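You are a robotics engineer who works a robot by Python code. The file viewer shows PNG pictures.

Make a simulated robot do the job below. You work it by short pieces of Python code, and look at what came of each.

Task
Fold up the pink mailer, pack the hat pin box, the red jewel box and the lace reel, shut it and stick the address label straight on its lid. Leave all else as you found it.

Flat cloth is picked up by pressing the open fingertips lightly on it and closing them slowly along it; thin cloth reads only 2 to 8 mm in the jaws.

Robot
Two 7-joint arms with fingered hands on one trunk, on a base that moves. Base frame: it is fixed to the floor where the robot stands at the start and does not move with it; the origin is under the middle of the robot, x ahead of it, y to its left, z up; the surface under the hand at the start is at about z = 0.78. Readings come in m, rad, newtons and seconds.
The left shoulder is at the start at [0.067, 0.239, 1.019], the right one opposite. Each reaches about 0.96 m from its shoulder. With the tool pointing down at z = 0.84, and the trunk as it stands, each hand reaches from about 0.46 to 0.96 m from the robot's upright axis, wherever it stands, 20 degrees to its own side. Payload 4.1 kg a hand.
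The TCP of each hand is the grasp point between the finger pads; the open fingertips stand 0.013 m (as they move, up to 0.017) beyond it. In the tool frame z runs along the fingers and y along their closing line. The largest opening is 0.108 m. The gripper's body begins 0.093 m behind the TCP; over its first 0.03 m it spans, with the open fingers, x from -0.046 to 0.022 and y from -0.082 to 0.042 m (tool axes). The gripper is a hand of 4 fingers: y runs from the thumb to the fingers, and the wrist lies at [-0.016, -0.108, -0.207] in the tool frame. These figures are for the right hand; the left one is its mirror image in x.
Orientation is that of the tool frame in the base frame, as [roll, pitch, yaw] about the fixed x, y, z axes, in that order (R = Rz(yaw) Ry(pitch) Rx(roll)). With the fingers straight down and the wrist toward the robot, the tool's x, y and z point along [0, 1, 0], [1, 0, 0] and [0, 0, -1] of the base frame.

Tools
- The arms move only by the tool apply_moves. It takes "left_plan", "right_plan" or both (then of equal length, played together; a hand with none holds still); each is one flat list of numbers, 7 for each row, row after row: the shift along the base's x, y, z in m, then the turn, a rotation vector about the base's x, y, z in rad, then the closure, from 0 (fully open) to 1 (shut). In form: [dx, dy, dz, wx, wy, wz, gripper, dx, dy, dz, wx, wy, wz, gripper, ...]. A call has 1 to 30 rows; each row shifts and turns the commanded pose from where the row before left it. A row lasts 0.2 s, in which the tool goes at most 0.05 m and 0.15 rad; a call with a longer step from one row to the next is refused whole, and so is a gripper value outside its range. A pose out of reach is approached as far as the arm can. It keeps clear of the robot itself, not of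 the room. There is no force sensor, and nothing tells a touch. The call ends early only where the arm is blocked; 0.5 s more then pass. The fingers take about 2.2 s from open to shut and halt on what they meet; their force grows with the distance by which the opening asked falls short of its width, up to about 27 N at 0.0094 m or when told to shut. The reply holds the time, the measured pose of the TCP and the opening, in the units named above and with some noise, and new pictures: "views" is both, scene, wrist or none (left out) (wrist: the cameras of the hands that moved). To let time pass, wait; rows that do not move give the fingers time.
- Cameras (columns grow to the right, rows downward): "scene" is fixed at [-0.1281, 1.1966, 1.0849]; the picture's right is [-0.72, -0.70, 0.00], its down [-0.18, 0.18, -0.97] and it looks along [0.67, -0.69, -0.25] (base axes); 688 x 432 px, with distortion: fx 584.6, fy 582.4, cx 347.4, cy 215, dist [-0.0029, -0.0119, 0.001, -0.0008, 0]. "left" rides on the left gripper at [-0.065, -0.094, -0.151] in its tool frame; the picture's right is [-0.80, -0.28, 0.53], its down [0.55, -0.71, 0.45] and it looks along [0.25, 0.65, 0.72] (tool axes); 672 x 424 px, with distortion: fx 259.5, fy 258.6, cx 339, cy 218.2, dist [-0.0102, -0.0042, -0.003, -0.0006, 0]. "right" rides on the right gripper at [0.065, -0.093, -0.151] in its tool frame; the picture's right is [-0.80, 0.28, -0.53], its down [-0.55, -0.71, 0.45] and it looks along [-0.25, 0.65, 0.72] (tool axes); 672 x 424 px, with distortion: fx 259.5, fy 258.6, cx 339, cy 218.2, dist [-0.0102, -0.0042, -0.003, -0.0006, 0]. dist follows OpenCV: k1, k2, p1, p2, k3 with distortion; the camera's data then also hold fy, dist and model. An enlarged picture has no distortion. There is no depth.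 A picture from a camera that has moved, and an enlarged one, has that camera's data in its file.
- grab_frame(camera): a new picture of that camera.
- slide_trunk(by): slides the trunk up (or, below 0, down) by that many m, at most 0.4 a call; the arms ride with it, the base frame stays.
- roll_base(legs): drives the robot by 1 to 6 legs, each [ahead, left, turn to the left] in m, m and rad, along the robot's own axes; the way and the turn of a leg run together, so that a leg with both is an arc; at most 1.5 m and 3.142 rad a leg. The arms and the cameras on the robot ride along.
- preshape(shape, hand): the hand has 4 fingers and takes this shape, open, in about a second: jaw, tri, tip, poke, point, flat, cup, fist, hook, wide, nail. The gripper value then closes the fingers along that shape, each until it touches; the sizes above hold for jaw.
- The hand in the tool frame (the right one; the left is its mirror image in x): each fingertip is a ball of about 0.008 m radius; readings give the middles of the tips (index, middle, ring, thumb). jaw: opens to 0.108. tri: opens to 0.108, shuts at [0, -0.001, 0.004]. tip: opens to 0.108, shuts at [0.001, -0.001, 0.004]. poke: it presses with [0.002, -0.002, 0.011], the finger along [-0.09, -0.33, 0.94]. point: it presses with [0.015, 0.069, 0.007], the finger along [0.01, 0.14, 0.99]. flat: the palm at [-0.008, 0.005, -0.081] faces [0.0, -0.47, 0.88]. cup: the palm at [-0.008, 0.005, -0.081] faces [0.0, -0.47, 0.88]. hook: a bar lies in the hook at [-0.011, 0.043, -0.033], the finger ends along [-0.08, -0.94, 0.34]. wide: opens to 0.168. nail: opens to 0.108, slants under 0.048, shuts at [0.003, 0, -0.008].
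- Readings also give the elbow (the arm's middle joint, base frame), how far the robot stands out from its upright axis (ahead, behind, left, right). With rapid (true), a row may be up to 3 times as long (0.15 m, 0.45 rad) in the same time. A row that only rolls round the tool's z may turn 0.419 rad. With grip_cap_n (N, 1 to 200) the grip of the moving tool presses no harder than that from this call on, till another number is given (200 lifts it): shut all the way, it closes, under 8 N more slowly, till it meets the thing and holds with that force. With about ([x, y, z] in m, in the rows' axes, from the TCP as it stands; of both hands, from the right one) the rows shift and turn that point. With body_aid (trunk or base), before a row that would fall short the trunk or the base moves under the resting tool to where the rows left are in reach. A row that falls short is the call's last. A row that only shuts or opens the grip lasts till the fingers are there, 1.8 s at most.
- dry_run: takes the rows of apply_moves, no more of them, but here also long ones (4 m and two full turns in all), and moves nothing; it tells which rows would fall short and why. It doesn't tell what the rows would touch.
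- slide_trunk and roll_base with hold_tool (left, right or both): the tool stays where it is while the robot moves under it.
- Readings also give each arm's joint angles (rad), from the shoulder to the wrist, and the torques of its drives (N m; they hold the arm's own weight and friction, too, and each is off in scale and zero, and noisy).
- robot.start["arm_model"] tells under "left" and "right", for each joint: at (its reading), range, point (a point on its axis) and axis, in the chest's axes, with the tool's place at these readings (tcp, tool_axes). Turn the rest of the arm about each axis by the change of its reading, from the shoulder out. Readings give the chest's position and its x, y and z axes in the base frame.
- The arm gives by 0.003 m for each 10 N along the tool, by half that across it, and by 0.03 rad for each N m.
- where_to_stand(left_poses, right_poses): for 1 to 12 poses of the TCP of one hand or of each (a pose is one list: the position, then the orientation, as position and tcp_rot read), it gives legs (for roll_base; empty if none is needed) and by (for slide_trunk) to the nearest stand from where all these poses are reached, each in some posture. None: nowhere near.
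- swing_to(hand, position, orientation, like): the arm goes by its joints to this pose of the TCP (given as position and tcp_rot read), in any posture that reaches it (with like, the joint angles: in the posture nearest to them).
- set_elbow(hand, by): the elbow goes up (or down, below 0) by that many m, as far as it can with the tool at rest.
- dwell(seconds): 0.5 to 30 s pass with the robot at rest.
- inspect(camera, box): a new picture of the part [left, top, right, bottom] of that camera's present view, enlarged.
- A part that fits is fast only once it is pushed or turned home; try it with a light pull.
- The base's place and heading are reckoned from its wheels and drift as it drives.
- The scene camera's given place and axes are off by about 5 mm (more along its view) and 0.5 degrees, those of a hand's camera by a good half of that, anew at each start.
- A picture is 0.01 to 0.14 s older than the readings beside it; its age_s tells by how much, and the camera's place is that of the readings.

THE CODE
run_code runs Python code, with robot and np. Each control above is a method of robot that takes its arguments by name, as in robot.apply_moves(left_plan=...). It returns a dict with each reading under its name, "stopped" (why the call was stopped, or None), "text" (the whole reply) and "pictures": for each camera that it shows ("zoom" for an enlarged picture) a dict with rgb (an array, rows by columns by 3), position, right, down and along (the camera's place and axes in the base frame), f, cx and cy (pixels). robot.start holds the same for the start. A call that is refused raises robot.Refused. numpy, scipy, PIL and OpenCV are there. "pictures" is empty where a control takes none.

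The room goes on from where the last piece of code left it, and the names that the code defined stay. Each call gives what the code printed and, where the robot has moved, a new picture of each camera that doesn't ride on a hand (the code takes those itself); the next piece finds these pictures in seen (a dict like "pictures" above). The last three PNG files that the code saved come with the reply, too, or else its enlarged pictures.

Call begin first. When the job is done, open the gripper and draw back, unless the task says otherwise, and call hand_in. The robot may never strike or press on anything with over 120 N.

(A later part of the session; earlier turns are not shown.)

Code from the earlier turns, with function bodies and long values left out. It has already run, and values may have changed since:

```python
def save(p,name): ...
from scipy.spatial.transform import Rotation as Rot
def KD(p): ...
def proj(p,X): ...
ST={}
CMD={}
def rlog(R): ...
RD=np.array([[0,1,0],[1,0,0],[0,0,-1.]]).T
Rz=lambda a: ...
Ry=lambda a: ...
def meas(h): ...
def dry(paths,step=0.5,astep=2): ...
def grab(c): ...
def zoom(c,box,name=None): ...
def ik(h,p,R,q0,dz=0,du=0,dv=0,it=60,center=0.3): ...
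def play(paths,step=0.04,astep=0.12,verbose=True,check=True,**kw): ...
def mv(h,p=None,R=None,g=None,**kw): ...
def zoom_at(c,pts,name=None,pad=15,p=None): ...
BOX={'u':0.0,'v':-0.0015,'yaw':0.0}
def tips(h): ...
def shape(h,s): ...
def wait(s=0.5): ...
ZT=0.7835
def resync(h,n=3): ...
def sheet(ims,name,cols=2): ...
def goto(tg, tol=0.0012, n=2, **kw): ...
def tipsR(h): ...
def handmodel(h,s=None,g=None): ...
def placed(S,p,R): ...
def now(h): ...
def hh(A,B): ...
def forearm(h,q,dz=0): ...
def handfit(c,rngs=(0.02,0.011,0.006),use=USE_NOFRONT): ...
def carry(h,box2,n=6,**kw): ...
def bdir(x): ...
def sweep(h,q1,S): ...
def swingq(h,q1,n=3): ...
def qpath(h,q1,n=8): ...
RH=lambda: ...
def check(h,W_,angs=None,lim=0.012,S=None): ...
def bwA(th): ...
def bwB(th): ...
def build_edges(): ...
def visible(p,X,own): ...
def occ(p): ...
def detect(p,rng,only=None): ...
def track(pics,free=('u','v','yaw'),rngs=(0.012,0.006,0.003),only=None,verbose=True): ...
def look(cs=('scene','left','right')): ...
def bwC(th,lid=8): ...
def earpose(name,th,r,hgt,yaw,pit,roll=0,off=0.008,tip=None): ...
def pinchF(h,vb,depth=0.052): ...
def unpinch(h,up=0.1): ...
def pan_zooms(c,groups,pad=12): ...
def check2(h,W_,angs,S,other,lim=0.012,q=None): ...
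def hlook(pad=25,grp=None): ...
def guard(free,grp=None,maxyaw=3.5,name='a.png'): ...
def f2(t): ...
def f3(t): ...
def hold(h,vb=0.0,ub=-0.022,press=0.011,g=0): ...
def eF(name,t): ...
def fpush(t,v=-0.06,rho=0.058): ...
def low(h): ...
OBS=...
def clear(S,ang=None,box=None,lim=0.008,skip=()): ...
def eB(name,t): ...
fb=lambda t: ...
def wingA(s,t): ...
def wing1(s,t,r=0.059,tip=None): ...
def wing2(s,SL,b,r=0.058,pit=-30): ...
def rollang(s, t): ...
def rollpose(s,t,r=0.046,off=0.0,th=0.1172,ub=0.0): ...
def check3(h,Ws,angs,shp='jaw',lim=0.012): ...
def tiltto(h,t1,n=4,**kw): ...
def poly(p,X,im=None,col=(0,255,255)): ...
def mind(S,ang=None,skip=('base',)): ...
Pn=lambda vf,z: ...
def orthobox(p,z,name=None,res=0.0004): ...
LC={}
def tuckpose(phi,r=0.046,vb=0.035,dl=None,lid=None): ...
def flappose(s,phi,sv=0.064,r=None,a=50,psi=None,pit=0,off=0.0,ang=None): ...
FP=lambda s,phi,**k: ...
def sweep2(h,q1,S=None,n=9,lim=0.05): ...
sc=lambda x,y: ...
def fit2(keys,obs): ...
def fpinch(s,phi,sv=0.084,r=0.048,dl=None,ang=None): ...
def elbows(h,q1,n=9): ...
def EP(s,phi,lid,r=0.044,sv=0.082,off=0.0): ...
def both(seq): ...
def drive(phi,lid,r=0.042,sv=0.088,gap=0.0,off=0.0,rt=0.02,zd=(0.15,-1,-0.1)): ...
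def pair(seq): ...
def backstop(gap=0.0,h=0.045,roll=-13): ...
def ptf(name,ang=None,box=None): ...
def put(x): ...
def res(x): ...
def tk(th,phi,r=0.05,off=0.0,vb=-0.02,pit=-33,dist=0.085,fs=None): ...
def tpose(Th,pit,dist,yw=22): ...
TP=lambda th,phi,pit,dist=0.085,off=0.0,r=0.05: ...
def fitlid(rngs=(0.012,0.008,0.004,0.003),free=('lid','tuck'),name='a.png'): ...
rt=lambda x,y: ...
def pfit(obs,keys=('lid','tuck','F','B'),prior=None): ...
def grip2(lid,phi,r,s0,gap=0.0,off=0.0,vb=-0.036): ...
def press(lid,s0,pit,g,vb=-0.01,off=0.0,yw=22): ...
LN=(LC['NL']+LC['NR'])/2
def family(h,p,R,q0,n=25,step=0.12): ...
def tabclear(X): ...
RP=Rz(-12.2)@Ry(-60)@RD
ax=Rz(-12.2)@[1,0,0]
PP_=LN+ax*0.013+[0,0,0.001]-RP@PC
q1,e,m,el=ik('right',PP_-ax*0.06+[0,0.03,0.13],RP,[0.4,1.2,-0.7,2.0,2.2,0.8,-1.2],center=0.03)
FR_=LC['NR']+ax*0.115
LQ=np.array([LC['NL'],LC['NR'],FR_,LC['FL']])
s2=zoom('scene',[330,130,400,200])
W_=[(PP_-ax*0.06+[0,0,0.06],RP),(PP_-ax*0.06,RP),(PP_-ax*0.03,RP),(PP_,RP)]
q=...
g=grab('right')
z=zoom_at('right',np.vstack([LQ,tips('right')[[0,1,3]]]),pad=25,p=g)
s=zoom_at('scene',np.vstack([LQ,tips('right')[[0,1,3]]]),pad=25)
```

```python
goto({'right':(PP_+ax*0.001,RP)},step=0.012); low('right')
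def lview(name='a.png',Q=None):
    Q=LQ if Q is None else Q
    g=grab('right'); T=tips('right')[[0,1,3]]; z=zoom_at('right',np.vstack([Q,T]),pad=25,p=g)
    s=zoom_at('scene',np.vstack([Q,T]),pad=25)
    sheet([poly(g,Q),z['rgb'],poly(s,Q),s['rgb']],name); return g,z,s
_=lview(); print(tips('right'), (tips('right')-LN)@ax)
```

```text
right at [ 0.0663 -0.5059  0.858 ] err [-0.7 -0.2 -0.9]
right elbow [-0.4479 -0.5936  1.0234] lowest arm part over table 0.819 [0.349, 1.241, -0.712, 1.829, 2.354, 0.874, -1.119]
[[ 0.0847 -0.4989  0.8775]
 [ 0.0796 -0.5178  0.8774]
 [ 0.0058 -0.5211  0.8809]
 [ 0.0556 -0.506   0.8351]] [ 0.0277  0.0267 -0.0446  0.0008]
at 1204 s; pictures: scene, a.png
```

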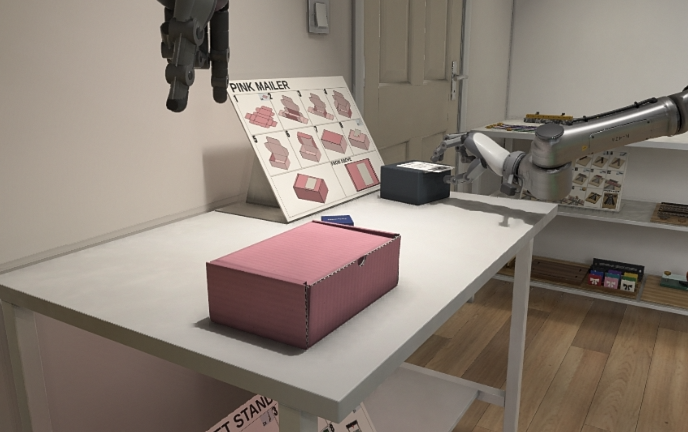

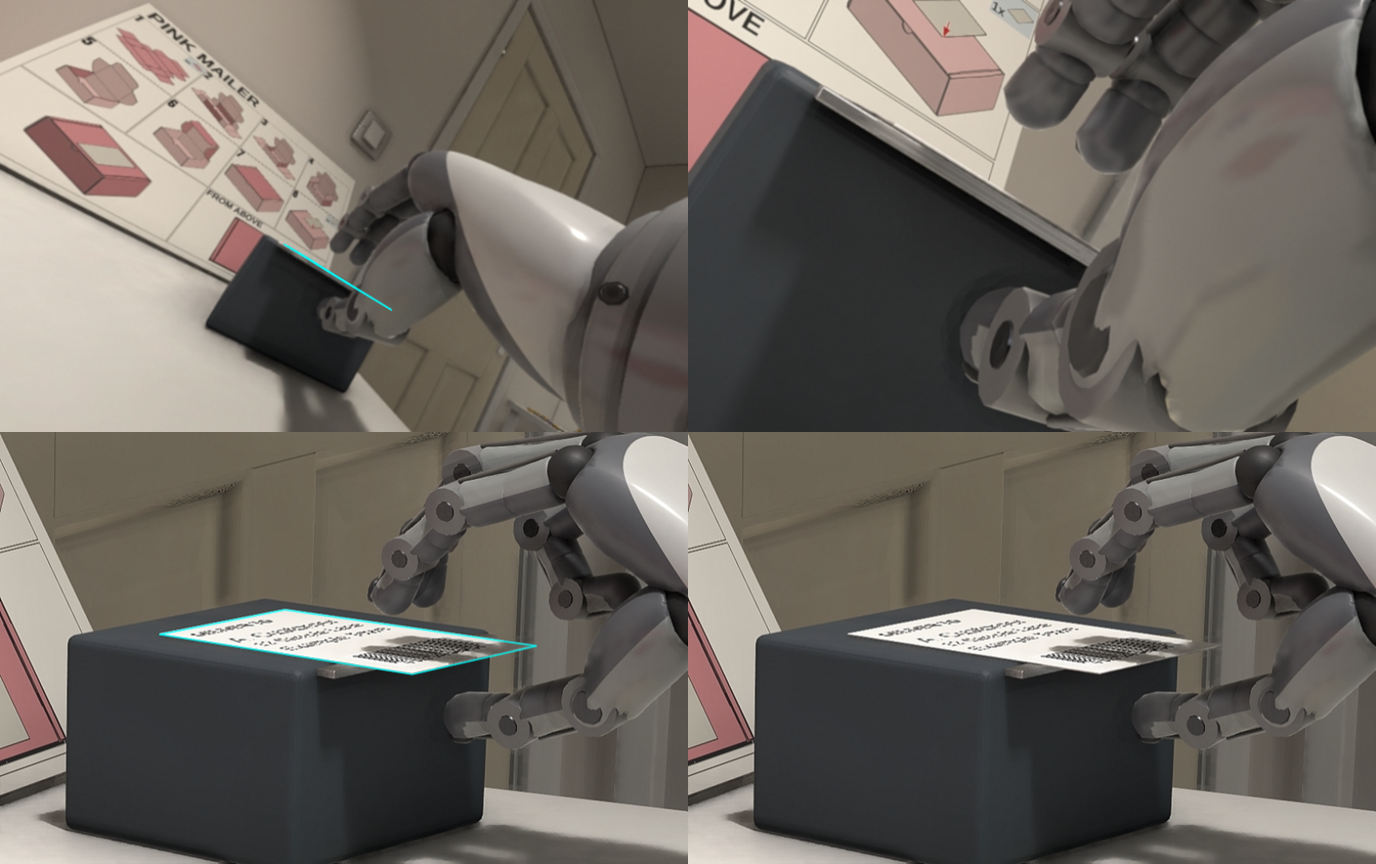

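```python
mv('right',CMD['right'][0]+ax*0.0012,RP,0.86,verbose=False); wait(1.0)
print(meas('right')[0],ST['right_grip_width']); print(tips('right'), (tips('right')-LN)@ax)
_=lview()
```

```text
[ 0.069  -0.5062  0.8583] 0.0133
[[ 0.0822 -0.5003  0.8693]
 [ 0.0792 -0.517   0.8685]
 [ 0.0086 -0.5213  0.8815]
 [ 0.0641 -0.5052  0.8423]] [ 0.0256  0.0262 -0.0419  0.0089]
at 1206 s; pictures: scene, a.png
```

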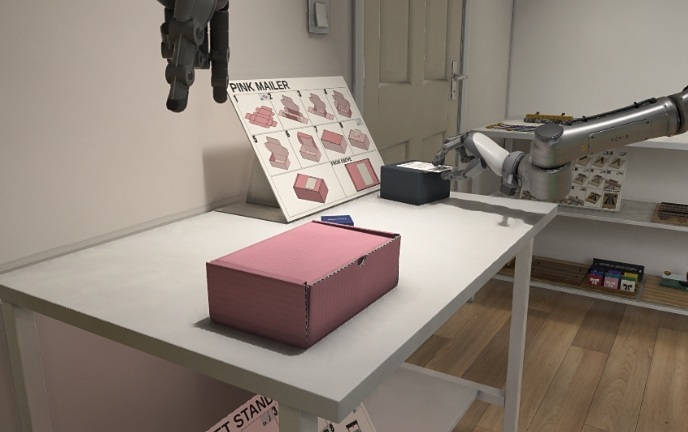

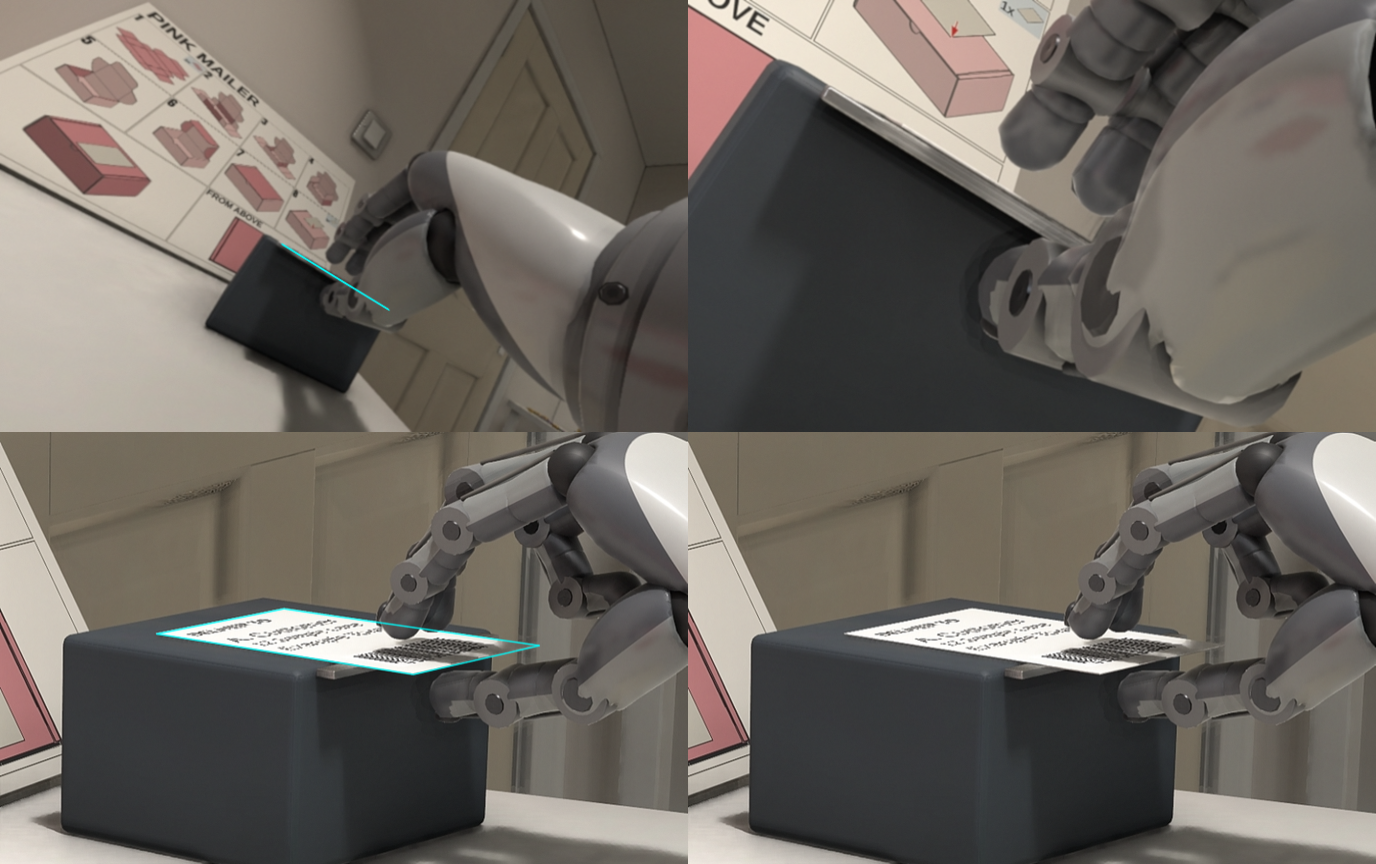

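```python
mv('right',CMD['right'][0]-ax*0.001,RP,0.86,verbose=False)
mv('right',None,None,1.0,verbose=False,grip_cap_n=25); wait(1.0)
print(meas('right')[0],ST['right_grip_width']); print(tipsR('right')); print(tips('right'), (tips('right')-LN)@ax)
_=lview()
```

```text
[ 0.0673 -0.5052  0.8609] 0.0011
[[ 0.0116  0.0053  0.0034]
 [-0.0106  0.0076  0.0033]
 [-0.0266 -0.0044 -0.0705]
 [ 0.0002 -0.0062  0.0019]]
[[ 0.0752 -0.495   0.8639]
 [ 0.0715 -0.5169  0.8659]
 [-0.0007 -0.5178  0.8911]
 [ 0.0661 -0.5047  0.8546]] [ 0.0176  0.0187 -0.0517  0.0108]
at 1209 s; pictures: scene, a.png
```

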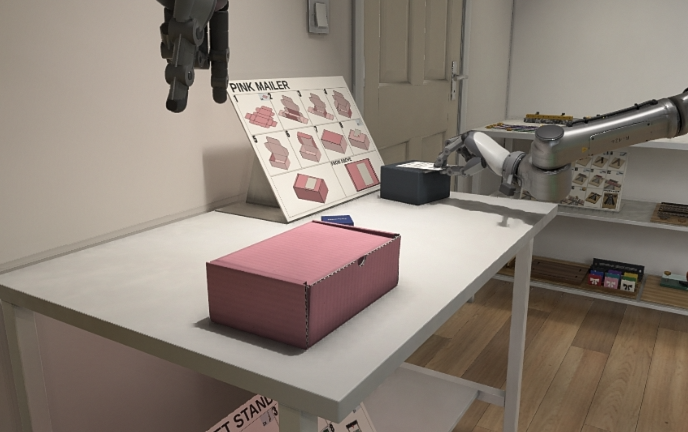

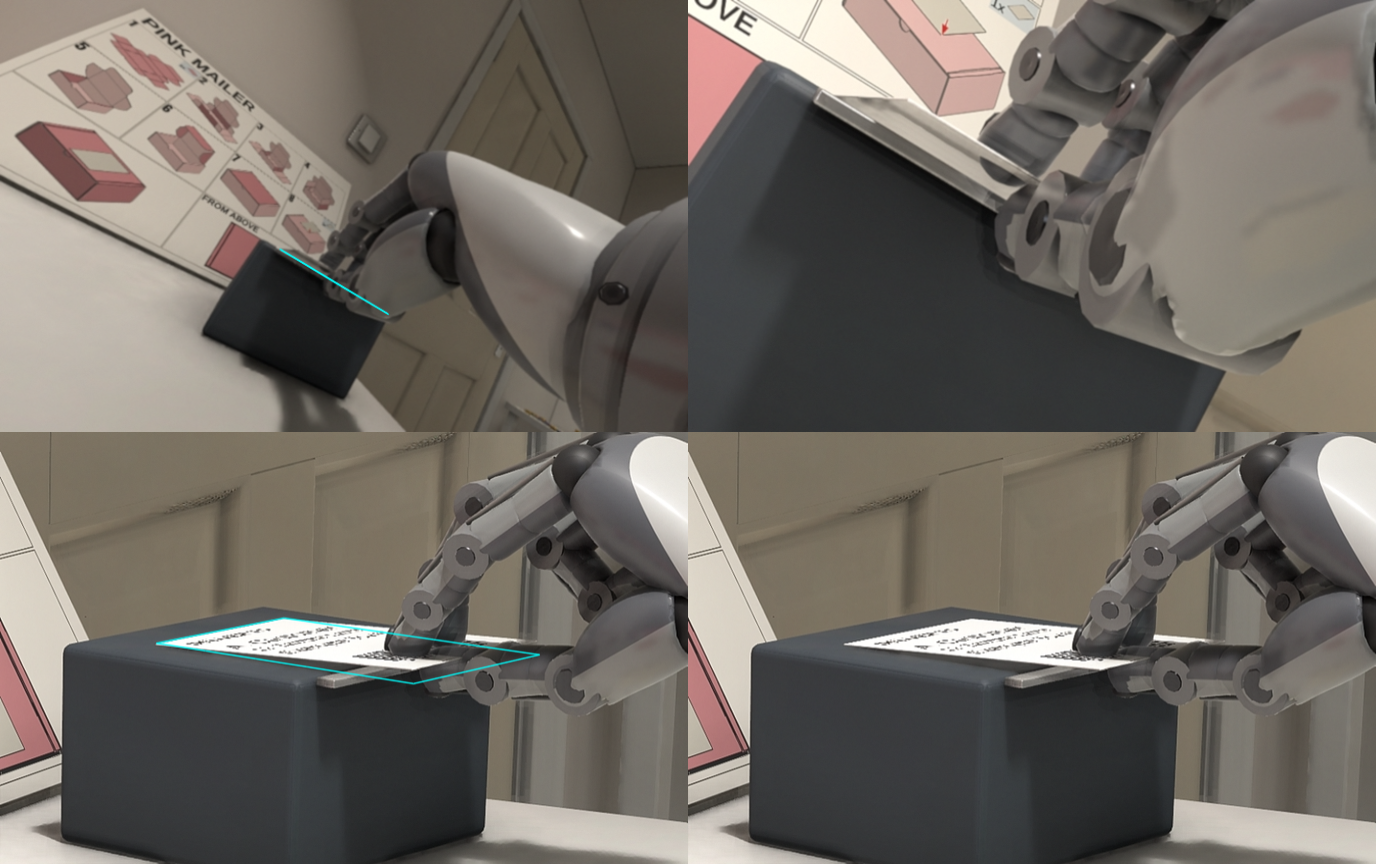

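```python
p0=CMD['right'][0].copy()
def RL(pit,yw=-12.2): return Rz(yw)@Ry(pit)@RD
play({'right':[(p0+[0,0,0.012],RL(-61),1.0),(p0+[0,0,0.03]+ax*0.002,RL(-64),1.0)]},step=0.004,astep=0.03); wait(0.5); low('right')
print(tipsR('right'))
_=lview()
```

```text
right at [ 0.0695 -0.5046  0.8878] err mm [ 0.3  1.5 -1.1] rot [ 0.003 -0.002  0.003] w 0.0002
right elbow [-0.4511 -0.5942  1.0272] lowest arm part over table 0.830 [0.34, 1.248, -0.684, 1.855, 2.3, 0.908, -1.096]
[[ 0.0068  0.0036  0.0034]
 [-0.0102  0.005   0.0022]
 [-0.0266 -0.0044 -0.0705]
 [ 0.0016 -0.0069  0.0014]]
at 1212 s; pictures: scene, a.png
```

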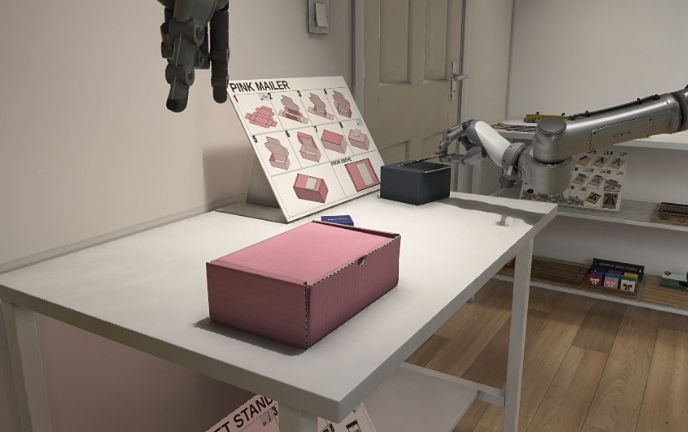

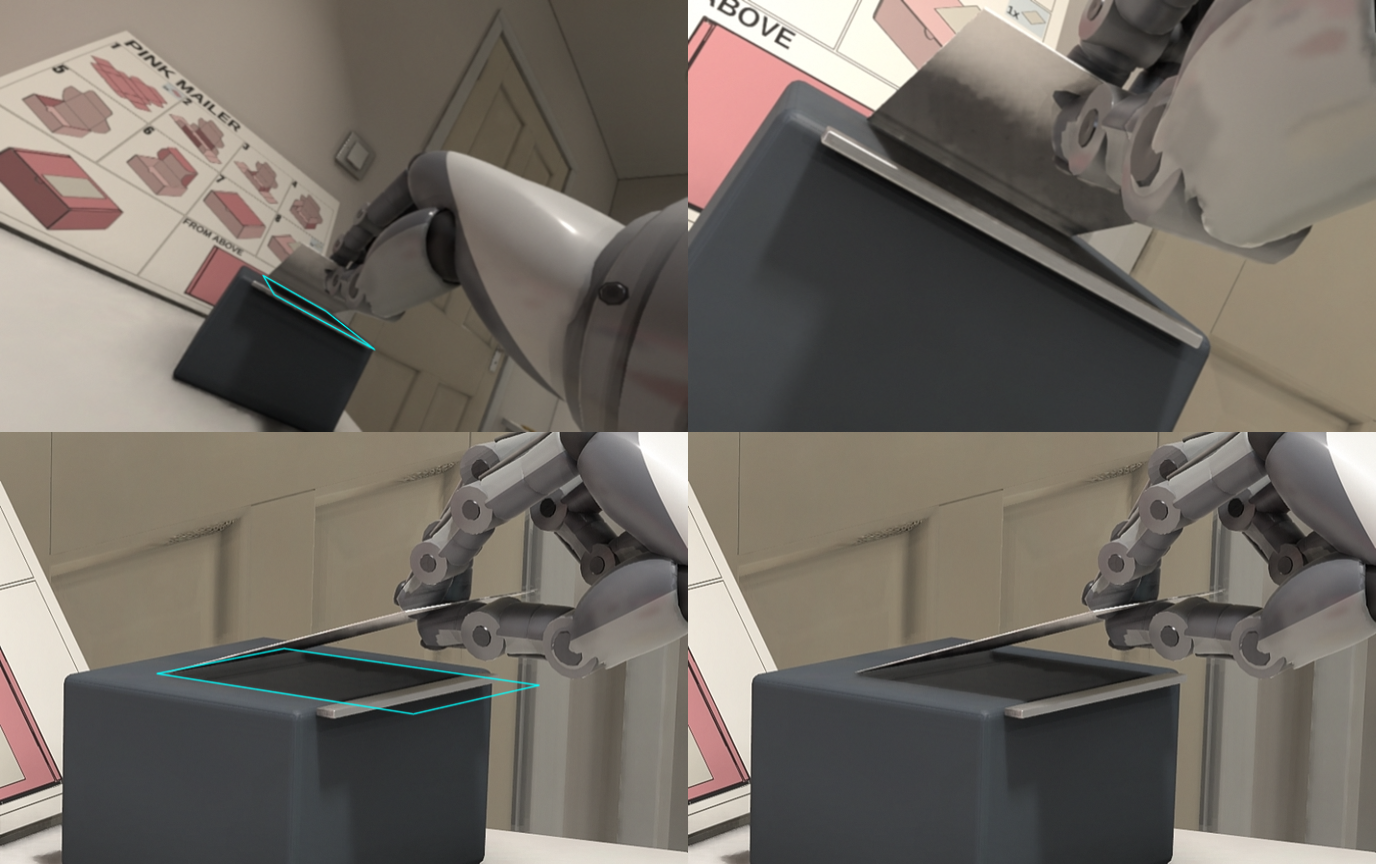

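```python
play({'right':[(p0+[0,0,0.06]+ax*0.002,RL(-69),1.0),(p0+[0,0,0.11]+ax*0.002,RL(-74),1.0)]},step=0.008,astep=0.03); wait(0.5); low('right')
print(tipsR('right'))
OBS.pop('label',None)
# label model in tool: near-edge centre + axes
LT={'o':np.array([0.0,-0.001,0.003-0.014]),'R':np.eye(3)}   # R columns: x across, y normal, z along
def labT(LT=None):
    LT=LT or globals()['LT']; return LT['o']+np.array([[0.038,0,0],[-0.038,0,0],[-0.038,0,0.115],[0.038,0,0.115]])@LT['R'].T
def labW(pose=None,LT=None):
    p,R=pose or meas('right'); return p+labT(LT)@R.T
g,z,s=lview(Q=labW())
```

```text
right at [ 0.0699 -0.5057  0.966 ] err mm [ 0.7  0.4 -2.9] rot [-0.     0.003  0.003] w 0.0003
right elbow [-0.4564 -0.6023  1.0458] lowest arm part over table 0.870 [0.34, 1.293, -0.632, 1.925, 2.208, 0.983, -1.059]
[[ 0.0062  0.0062  0.0042]
 [-0.0104  0.0033  0.0037]
 [-0.0266 -0.0044 -0.0705]
 [ 0.0014 -0.0041  0.0006]]
at 1215 s; pictures: scene, a.png
```

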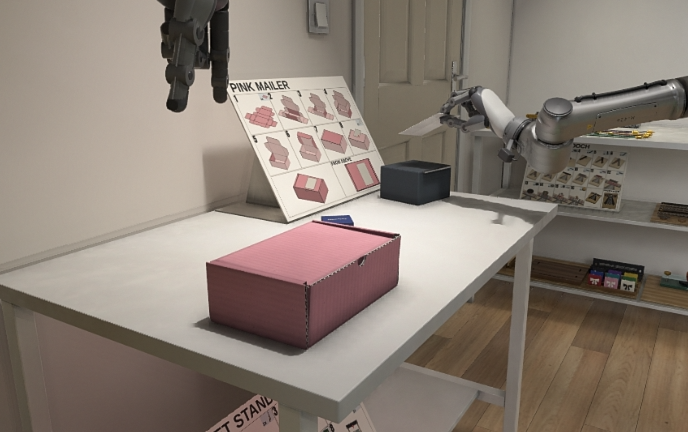

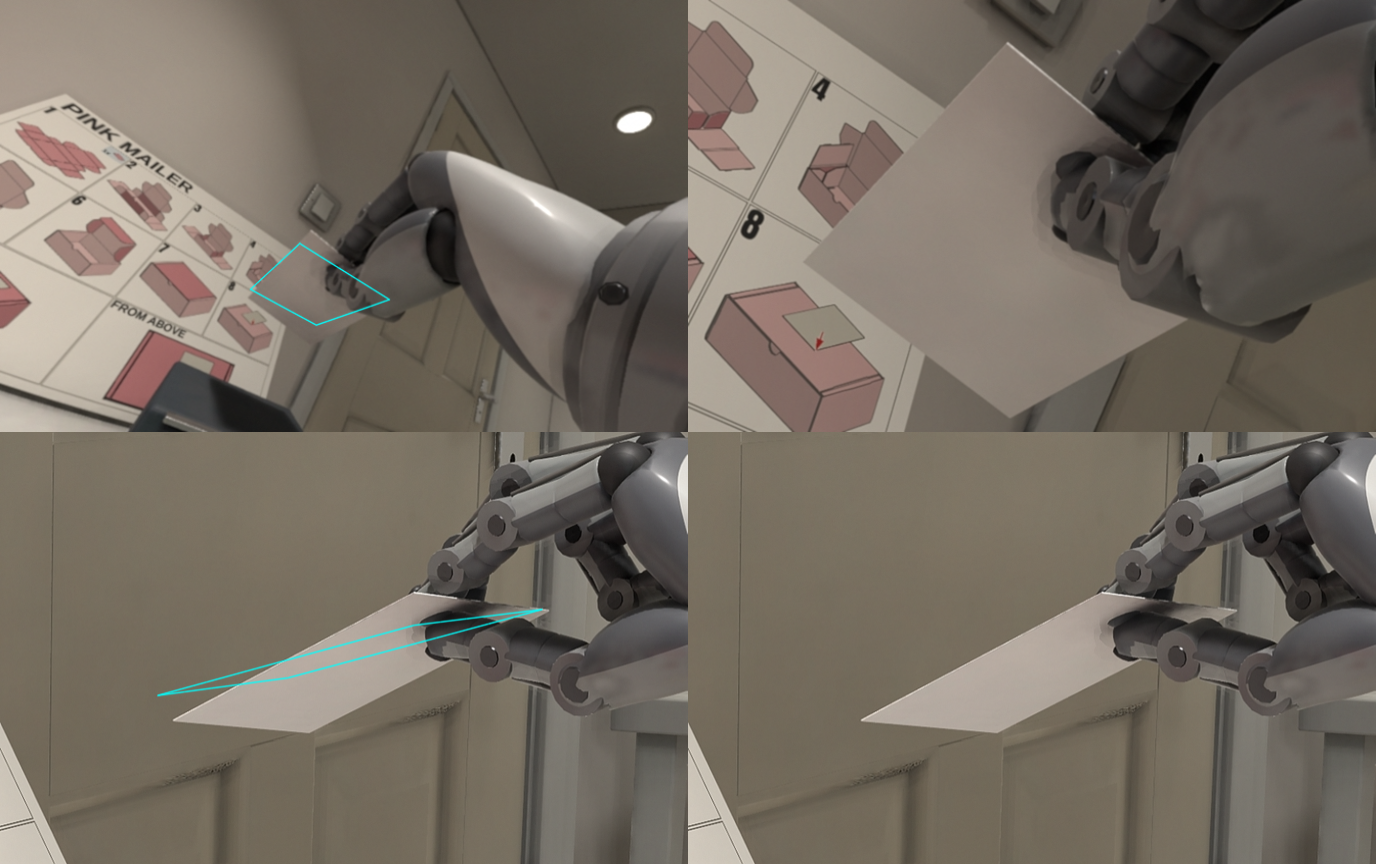

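```python
from scipy.optimize import least_squares
def t2p(p,uv):
    H,W_=p['rgb'].shape[:2]; return np.array([(uv[0]+0.5)*W_/688-0.5,(uv[1]+0.5)*H/432-0.5])
def fitlab(obs,pose,wts=None,dims=False):
    # obs: list of (pic,corner idx,uv tile)
    def mk(x): return {'o':x[:3],'R':Rot.from_rotvec(x[3:6]).as_matrix()}
    def res(x):
        Q=labW(pose,mk(x)); r=[]
        for k,(p,i,uv) in enumerate(obs):
            d=np.linalg.norm(Q[i]-np.array(p['position'])); f=KD(p)[0][0,0]
            r+=list((proj(p,Q[i])[0]-t2p(p,uv))*d/f*1e3*(wts[k] if wts else 1))
        return np.array(r)
    x0=np.r_[LT['o'],Rot.from_matrix(LT['R']).as_rotvec()]; o=least_squares(res,x0,x_scale=[.001]*3+[.01]*3)
    print('o',o.x[:3],'rot deg',np.degrees(o.x[3:]),'res mm',np.round(o.fun,1)); return mk(o.x)
pose=meas('right')
obs=[(z,0,(319,43)),(z,3,(117,262)),(z,2,(322,417)),(s,0,(413,161)),(s,3,(173,288)),(s,2,(311,300)),(s,1,(549,178))]
LT=fitlab(obs,pose)
_=fitlab(obs[:3]+obs[3:],pose,wts=[1,1,1,.2,.2,.2,.2])
print(labW(pose)); print(tipsR('right'))
print((tipsR('right')-LT['o'])@LT['R'])
```

```text
o [-0.0019  0.0042 -0.013 ] rot deg [10.2874 -0.8425  9.2892] res mm [-0.9  0.9 -0.3  0.4 -0.6  0.2  0.1 -0.8 -0.2 -0.6  0.1 -0.5  0.9 -0.3]
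o [-0.0021  0.005  -0.0137] rot deg [10.6236 -0.8021  9.3041] res mm [-0.1  0.1  0.1  0.  -0.1 -0.   0.1 -0.4  0.1 -0.2  0.2 -0.2  0.3 -0.3]
[[ 0.0688 -0.4691  0.9789]
 [ 0.0479 -0.5413  0.9679]
 [ 0.1485 -0.5628  0.9166]
 [ 0.1695 -0.4906  0.9276]]
[[ 0.0062  0.0062  0.0042]
 [-0.0104  0.0033  0.0037]
 [-0.0266 -0.0044 -0.0705]
 [ 0.0014 -0.0041  0.0006]]
[[ 0.0088  0.0036  0.0165]
 [-0.008   0.0034  0.0166]
 [-0.0274 -0.0146 -0.0551]
 [ 0.0024 -0.0062  0.0148]]
at 1215 s; pictures: none, as the robot has not moved
```

```python
for k in ('pin','red','reel'): OBS.pop(k,None)
RB=Rz(BOX['yaw']); OB=np.array([BOX['u'],BOX['v'],0])
def bw(u,v,z): return OB+RB@np.array([u,v,z])
def wb(X): return (np.array(X)-OB)@RB
def lidz(u): return 0.8546+(u)*0.0275
def labpose(th,far=(0.0575,-0.02),dz=0.0,LT=None,dyaw=0):
    LT=LT or globals()['LT']
    Rl=RL(-90+th,BOX['yaw']+dyaw); R=Rl@LT['R'].T
    F=bw(far[0],far[1],lidz(far[0])+dz); o=F-Rl[:,2]*0.115
    return o-R@LT['o'],R
q=np.array(ST['right_joint angles']); S=handmodel('right')
pa,Ra=labpose(20,dz=0.06); pc,Rc=meas('right')
W_=[(pc*(1-f)+pa*f,Rot.from_rotvec(f*rlog(Ra@Rc.T)).as_matrix()@Rc) for f in np.linspace(0,1,6)]+[labpose(20,dz=0.02)]+[labpose(t) for t in (24,22,20,18,16)]
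for p,R in W_:
    q,e,m,el=ik('right',p,R,q,center=0.0,it=40); X=np.vstack([placed(S,p,R),forearm('right',q)])
    print(p,'e%.3f m%.2f'%(e,m),q,'tab %.3f'%tabclear(X),clear(X,lim=0.015),hh(X,now('left')))
print(dry({'right':[(p,R,None) for p,R in W_[1:10]]}))
```

```text
[ 0.0698 -0.5057  0.9657] e0.000 m0.60 [ 0.3514  1.283  -0.6369  1.9148  2.2069  0.9755 -1.0673] tab 0.090 [] camera~index 598
[ 0.0469 -0.3911  0.9623] e0.000 m0.41 [ 0.3775  1.1746 -0.6964  2.1069  2.196   1.0896 -1.297 ] tab 0.084 [] camera~index tip 509
[ 0.0241 -0.2765  0.959 ] e0.000 m0.29 [ 0.4289  1.0032 -0.7898  2.2233  2.1439  1.1695 -1.5279] tab 0.082 [] camera~index tip 428
[ 0.0013 -0.1619  0.9556] e0.000 m0.26 [ 0.4887  0.7878 -0.9076  2.2573  2.0628  1.2216 -1.7355] tab 0.085 [] index~index 337
[-0.0216 -0.0472  0.9522] e0.000 m0.31 [ 0.5482  0.5512 -1.0293  2.2054  1.9724  1.2519 -1.8926] tab 0.085 [] index~index tip 237
[-0.0444  0.0674  0.9489] e0.000 m0.44 [ 0.6067  0.3099 -1.134   2.0707  1.893   1.2663 -1.9832] tab 0.090 [] index~index tip 146
[-0.0444  0.0674  0.9089] e0.000 m0.53 [ 0.5689  0.3012 -1.1785  1.9865  1.8093  1.2632 -1.8843] tab 0.061 [] index~index tip 169
[-0.0419  0.0674  0.8955] e0.000 m0.52 [ 0.5619  0.299  -1.1588  1.9911  1.8847  1.2589 -1.9076] tab 0.063 [] index~index tip 176
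[-0.0432  0.0674  0.8922] e0.000 m0.55 [ 0.5562  0.297  -1.1787  1.9665  1.8264  1.26   -1.8711] tab 0.057 ['F~thumb 13'] index~index tip 179
[-0.0444  0.0674  0.8889] e0.000 m0.57 [ 0.5517  0.2942 -1.1983  1.9397  1.7692  1.2641 -1.8339] tab 0.051 ['F~thumb 9', 'lid~thumb 13', 'tuck~thumb 13'] index~index tip 182
[-0.0455  0.0674  0.8855] e0.000 m0.60 [ 0.5484  0.2908 -1.2175  1.9105  1.7134  1.2711 -1.7964] tab 0.046 ['F~thumb 5', 'lid~thumb 9', 'tuck~thumb 9'] index~index tip 185
[-0.0464  0.0673  0.8821] e0.000 m0.63 [ 0.5464  0.2867 -1.2362  1.8791  1.6592  1.281  -1.7588] tab 0.040 ['F~thumb -0', 'lid~thumb 5', 'tuck~thumb 4'] index~index tip 188
every row is in reach
at 1215 s; pictures: scene
```

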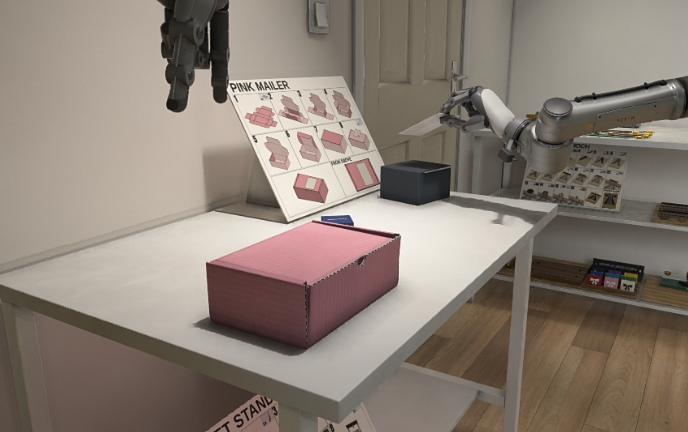

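```python
play({'right':[(p,R,1.0) for p,R in W_[1:6]]},step=0.025,astep=0.05); wait(0.5); low('right')
LID=np.array([(-0.0735,0.1828,0.853),(-0.0729,-0.0101,0.8525),(0.0624,-0.0118,0.856),(0.0577,0.184,0.8565)])
TGT=np.array([bw(u,v-0.02,lidz(u)) for u,v in [(-0.0575,0.038),(-0.0575,-0.038),(0.0575,-0.038),(0.0575,0.038)]])
def pview(name='a.png',ov=True):
    Q=labW(); out=[]; P={}
    for c in ('right','scene','left'):
        g=grab(c); P[c+'0']=g; X=np.vstack([Q,TGT]) if c!='right' else Q
        ok=proj(g,X)[:,0]>-5000
        z=zoom_at(c,X[ok],pad=18,p=g) if ok.any() else g; P[c]=z
        im=z['rgb'].copy()
        if ov: im=poly(z,TGT,poly(z,Q,im),col=(255,255,0))
        out.append(im)
    out.append(poly(P['left0'],LID)); sheet(out,name); return P
P=pview(); print(tipsR('right'))
```

```text
right at [-0.0443  0.0691  0.945 ] err mm [ 0.1  1.8 -3.9] rot [0.001 0.005 0.   ] w 0.0009
right elbow [-0.3262 -0.3136  0.8438] lowest arm part over table 9.000 [0.583, 0.311, -1.129, 2.08, 1.878, 1.255, -1.983]
[[ 0.0062  0.0062  0.0042]
 [-0.0104  0.0033  0.0037]
 [-0.0266 -0.0044 -0.0705]
 [ 0.0014 -0.0041  0.0006]]
at 1221 s; pictures: scene, a.png
```

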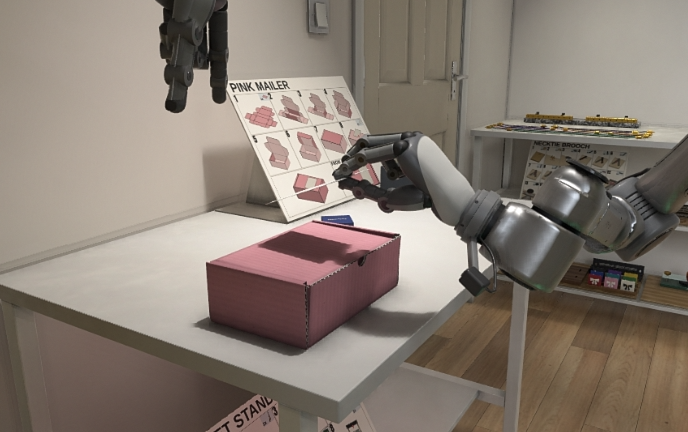

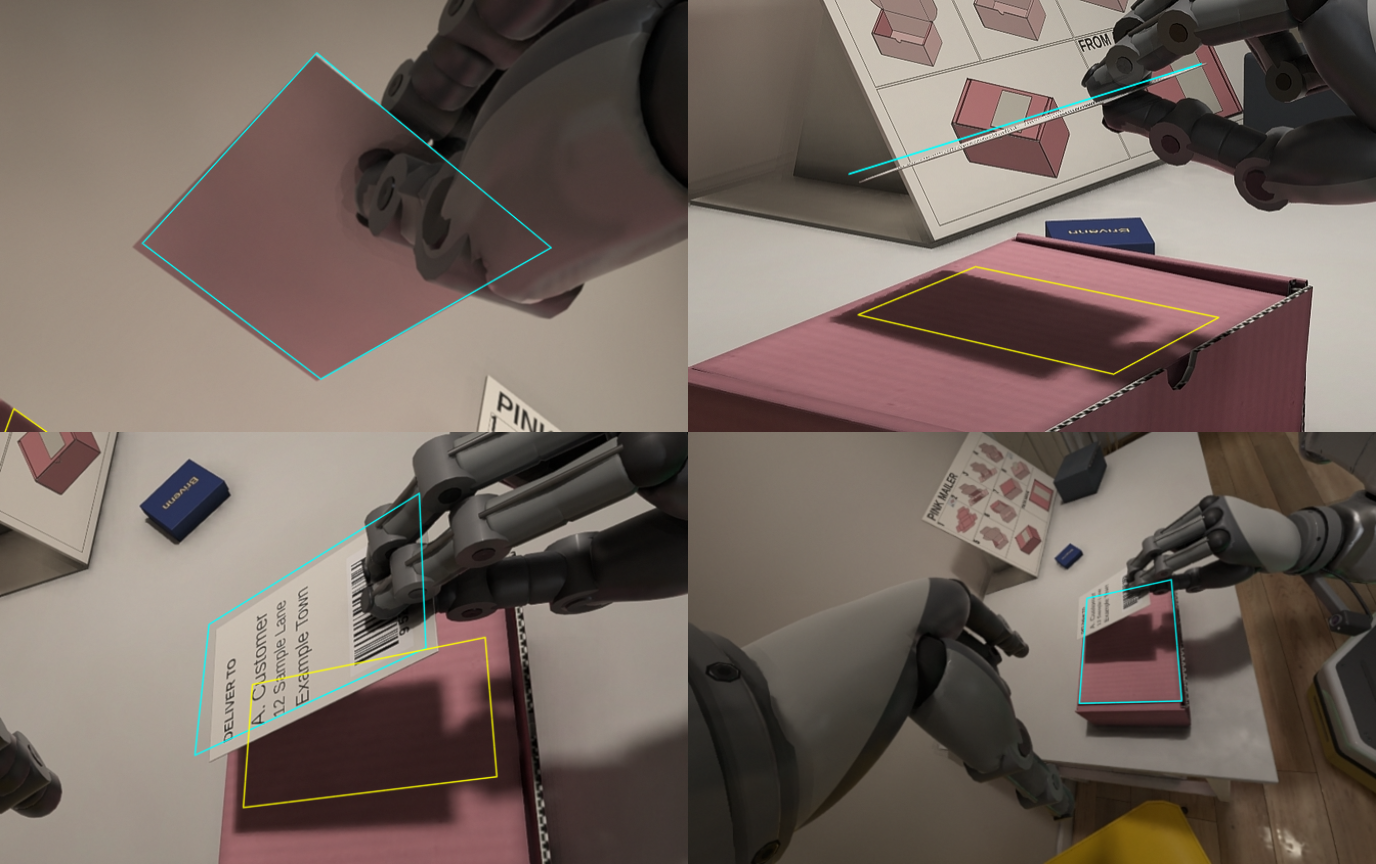

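```python
pt,Rt=labpose(20,dz=0.022); goto({'right':(pt+RB@np.array([0.003,0,0]),Rt)},step=0.015)
SL=handmodel('left','poke'); XR=np.vstack([now('right')])
for yw in (-60,-75,-90):
  for tilt in (0,):
    R=Rz(yw)@RD; q=np.array(ST['left_joint angles'])
    for z in (0.95,0.87):
        p=bw(0.050,-0.02,z); q,e,m,el=ik('left',p,R,q,center=0.0,it=40); X=np.vstack([placed(SL,p,R),forearm('left',q)])
        print(yw,z,'e%.3f m%.2f'%(e,m),q,clear(X,lim=0.015),hh(X,XR))
print(CMD['left'],ST['left_joint angles'])
```

```text
right at [-0.0426  0.0682  0.9099] err [-1.3  0.8 -1. ]
-60 0.95 e0.000 m0.33 [ 1.574   0.9047 -1.6472  1.3962 -1.0486  0.6839  2.6717] [] index tip~middle tip 70
-60 0.87 e0.000 m0.37 [ 1.4598  0.8488 -1.6721  1.3597 -1.086   0.5804  2.6288] ['B~index tip 14', 'lid~index tip 3', 'lid~index 11'] thumb~index tip 44
-75 0.95 e0.000 m0.72 [ 1.5037  0.8638 -1.5585  1.2897 -0.9024  0.8468  2.2853] [] index tip~middle tip 70
-75 0.87 e0.000 m0.78 [ 1.389   0.8101 -1.5753  1.2528 -0.9273  0.7565  2.2173] ['B~index tip 14', 'lid~index tip 3', 'lid~index 11'] thumb~index tip 55
-90 0.95 e0.000 m0.97 [ 1.4788  0.8004 -1.5205  1.1604 -0.8017  1.0367  1.9662] [] index tip~middle tip 70
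-90 0.87 e0.000 m1.03 [ 1.3689  0.7478 -1.5375  1.1214 -0.8232  0.9556  1.8903] ['B~index tip 14', 'lid~index tip 3', 'lid~index 11'] index~middle tip 58
(array([0.  , 0.25, 1.05]), array([[ 0.866,  0.5  ,  0.   ],
       [ 0.5  , -0.866,  0.   ],
       [-0.   , -0.   , -1.   ]])) [1.571, 1.347, -1.541, 1.543, -0.892, 0.93, 2.41]
at 1225 s; pictures: scene
```

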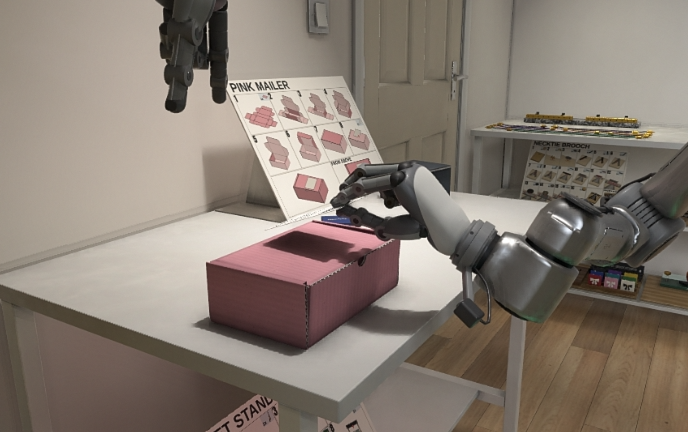

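```python
shape('left','poke'); RH=Rz(-85)@RD
play({'left':[(np.array([0.044,0.15,1.02]),RH,0.0)]},step=0.03)
goto({'left':(bw(0.050,-0.02,0.945),RH)},step=0.025)
print(tipsR('left'),ST['left_grip_width'])
P=pview()
```

```text
left at [0.043  0.1479 1.0202] err mm [-1.  -2.1  0.2] rot [ 0.003 -0.001  0.003] w 0.0001
left at [0.046  0.0661 0.9456] err [ 1.8 -0.7  0.6]
[[ 0.0031  0.0007  0.0029]
 [-0.0097 -0.0042 -0.051 ]
 [-0.0272 -0.0082 -0.0595]
 [ 0.0063 -0.0032 -0.0441]] 0.0001
at 1232 s; pictures: scene, a.png
```

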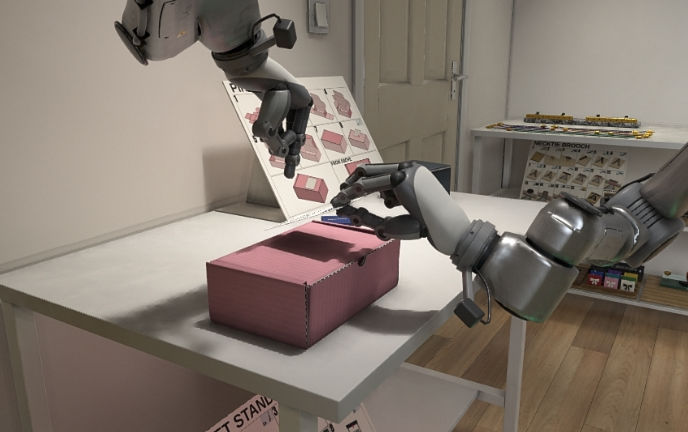

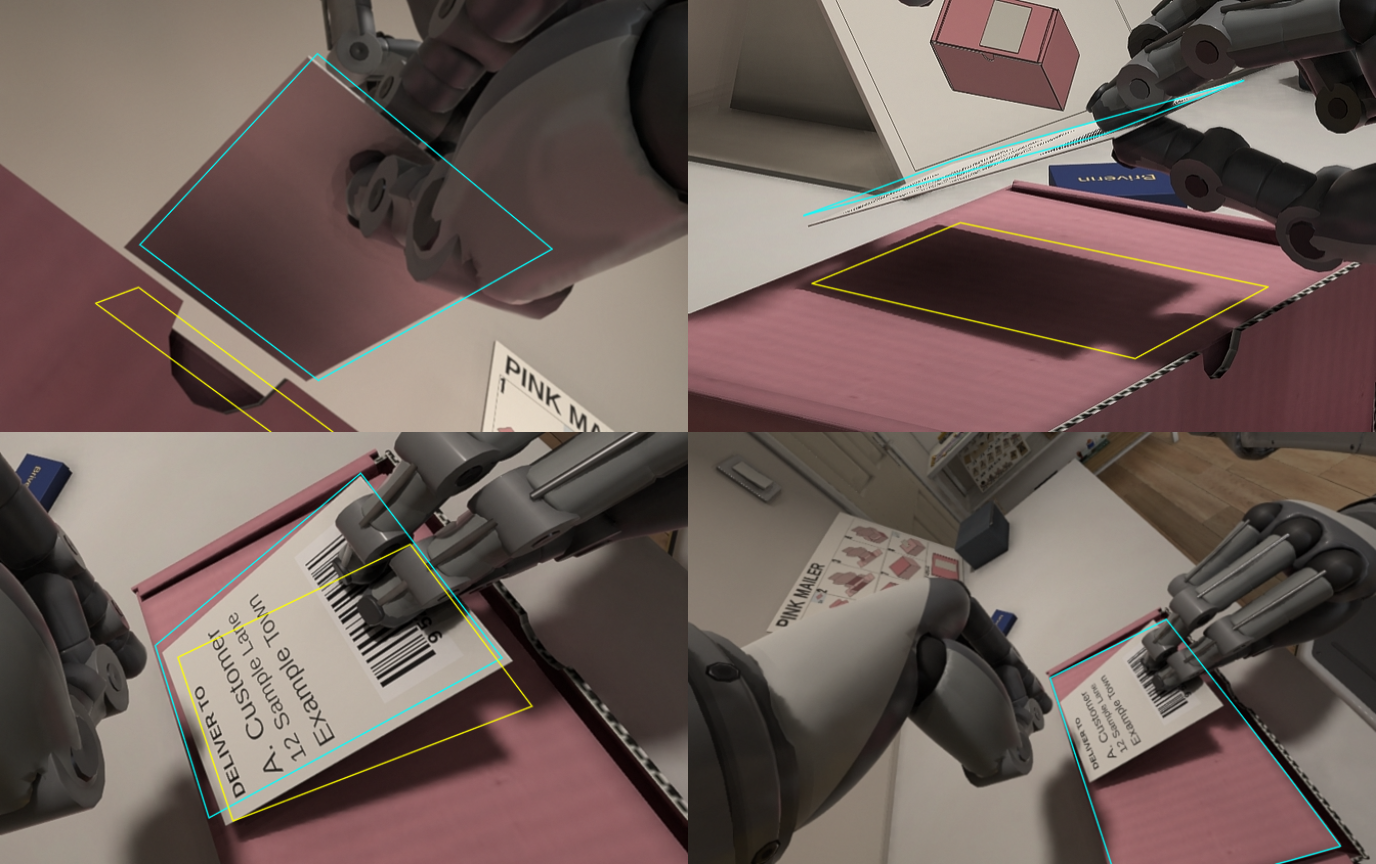

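```python
pose=meas('right')
oR=[(P['right'],0,(308,58)),(P['right'],3,(124,248)),(P['right'],2,(309,379))]
oL=[(P['left'],3,(228,393)),(P['left'],2,(162,222)),(P['left'],0,(513,228))]
oS=[(P['scene'],3,(120,226))]
LT1=fitlab(oR+oL+oS,pose); print(wb(labW(pose,LT1)))
LT2=fitlab(oR+oL+oS,pose,wts=[1,1,1,.15,.15,.15,.15]); print(wb(labW(pose,LT2)))
LT3=fitlab(oR+oL+oS,pose,wts=[.15,.15,.15,1,1,1,1]); print(wb(labW(pose,LT3)))
gL=grab('left'); zl=zoom_at('left',np.vstack([LID,labW()]),pad=15,p=gL); save(zl,'b.png'); print(zl['rgb'].shape)
orthobox(zl,0.8555-ZT,'c.png',res=0.0003); print(tipsR('right'))
```

```text
o [-0.0007  0.0016 -0.0146] rot deg [10.4571  0.687   7.4496] res mm [ 0.7 -0.3  0.  -0.4 -0.5  0.3 -1.6 -0.  -0.6 -0.9  1.2 -0.5 -0.7  1.9]
[[-0.0524  0.0192  0.9135]
 [-0.0497 -0.0567  0.915 ]
 [ 0.0581 -0.0537  0.8752]
 [ 0.0554  0.0222  0.8736]]
o [-0.0002  0.0012 -0.0146] rot deg [10.2068  0.4002  6.9729] res mm [ 0.  -0.   0.   0.  -0.  -0.  -0.3 -0.  -0.1 -0.2  0.2  0.  -0.1  0.3]
[[-0.0525  0.0195  0.9127]
 [-0.05   -0.0564  0.9149]
 [ 0.0581 -0.054   0.8756]
 [ 0.0555  0.022   0.8733]]
o [-0.0002  0.0095 -0.0143] rot deg [13.8704  0.6576  7.4754] res mm [ 0.5 -0.9  0.  -0.3 -0.  -0.2 -0.8  0.7  0.2 -1.   0.4 -0.7 -0.7  1.1]
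[[-0.0508  0.0209  0.921 ]
 [-0.0484 -0.055   0.9226]
 [ 0.0569 -0.0527  0.8764]
 [ 0.0545  0.0232  0.8748]]
(422, 672, 3)
[[ 0.0062  0.0062  0.0042]
 [-0.0109  0.0032  0.0034]
 [-0.0266 -0.0044 -0.0705]
 [ 0.0014 -0.0041  0.0006]]
at 1232 s; pictures: b.png, c.png
```

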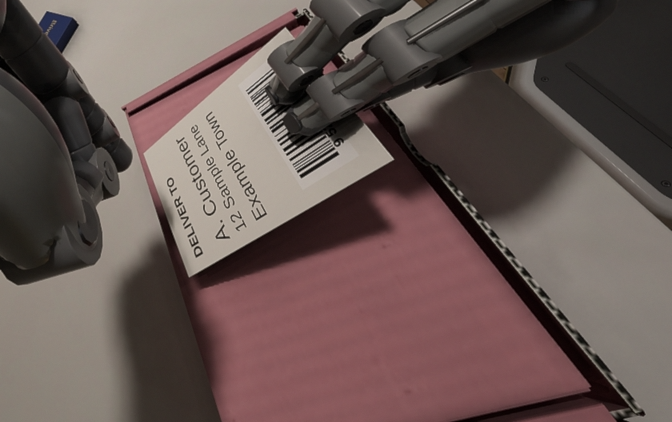

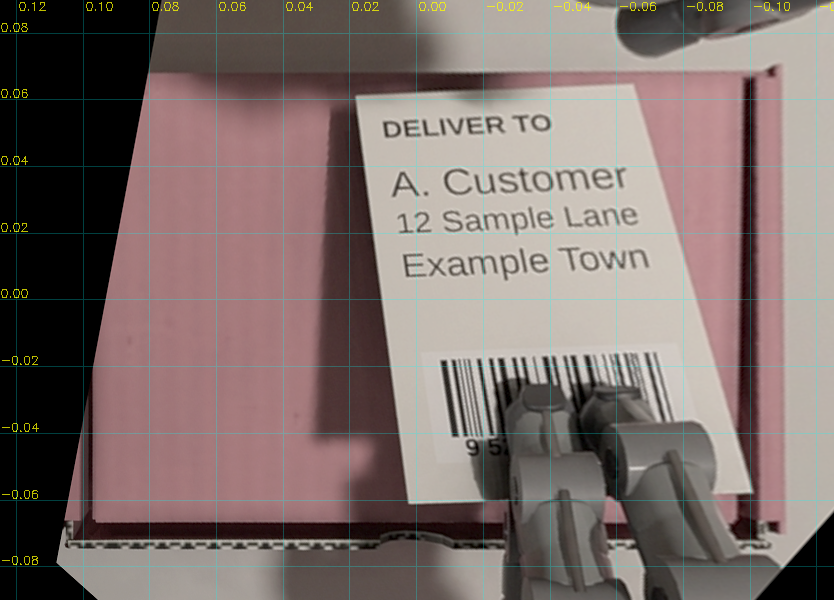

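```python
LT=LT2
pt,Rt=labpose(20,far=(0.058,-0.02),dz=0.008); goto({'right':(pt,Rt)},step=0.008,astep=0.02,n=1); wait(0.5)
print(wb(labW()))
P=pview()
def ob(name='c.png',z=0.8555):
    gL=grab('left'); zl=zoom_at('left',np.vstack([LID,labW()]),pad=15,p=gL); orthobox(zl,z-ZT,name,res=0.0003); return zl
zl=ob()
```

```text
right at [-0.0413  0.0664  0.8989] err [ 0.3  0.5 -0.9]
[[-0.0498  0.0183  0.9026]
 [-0.0497 -0.0577  0.9026]
 [ 0.0584 -0.0575  0.8634]
 [ 0.0583  0.0185  0.8633]]
at 1235 s; pictures: scene, a.png, c.png
```

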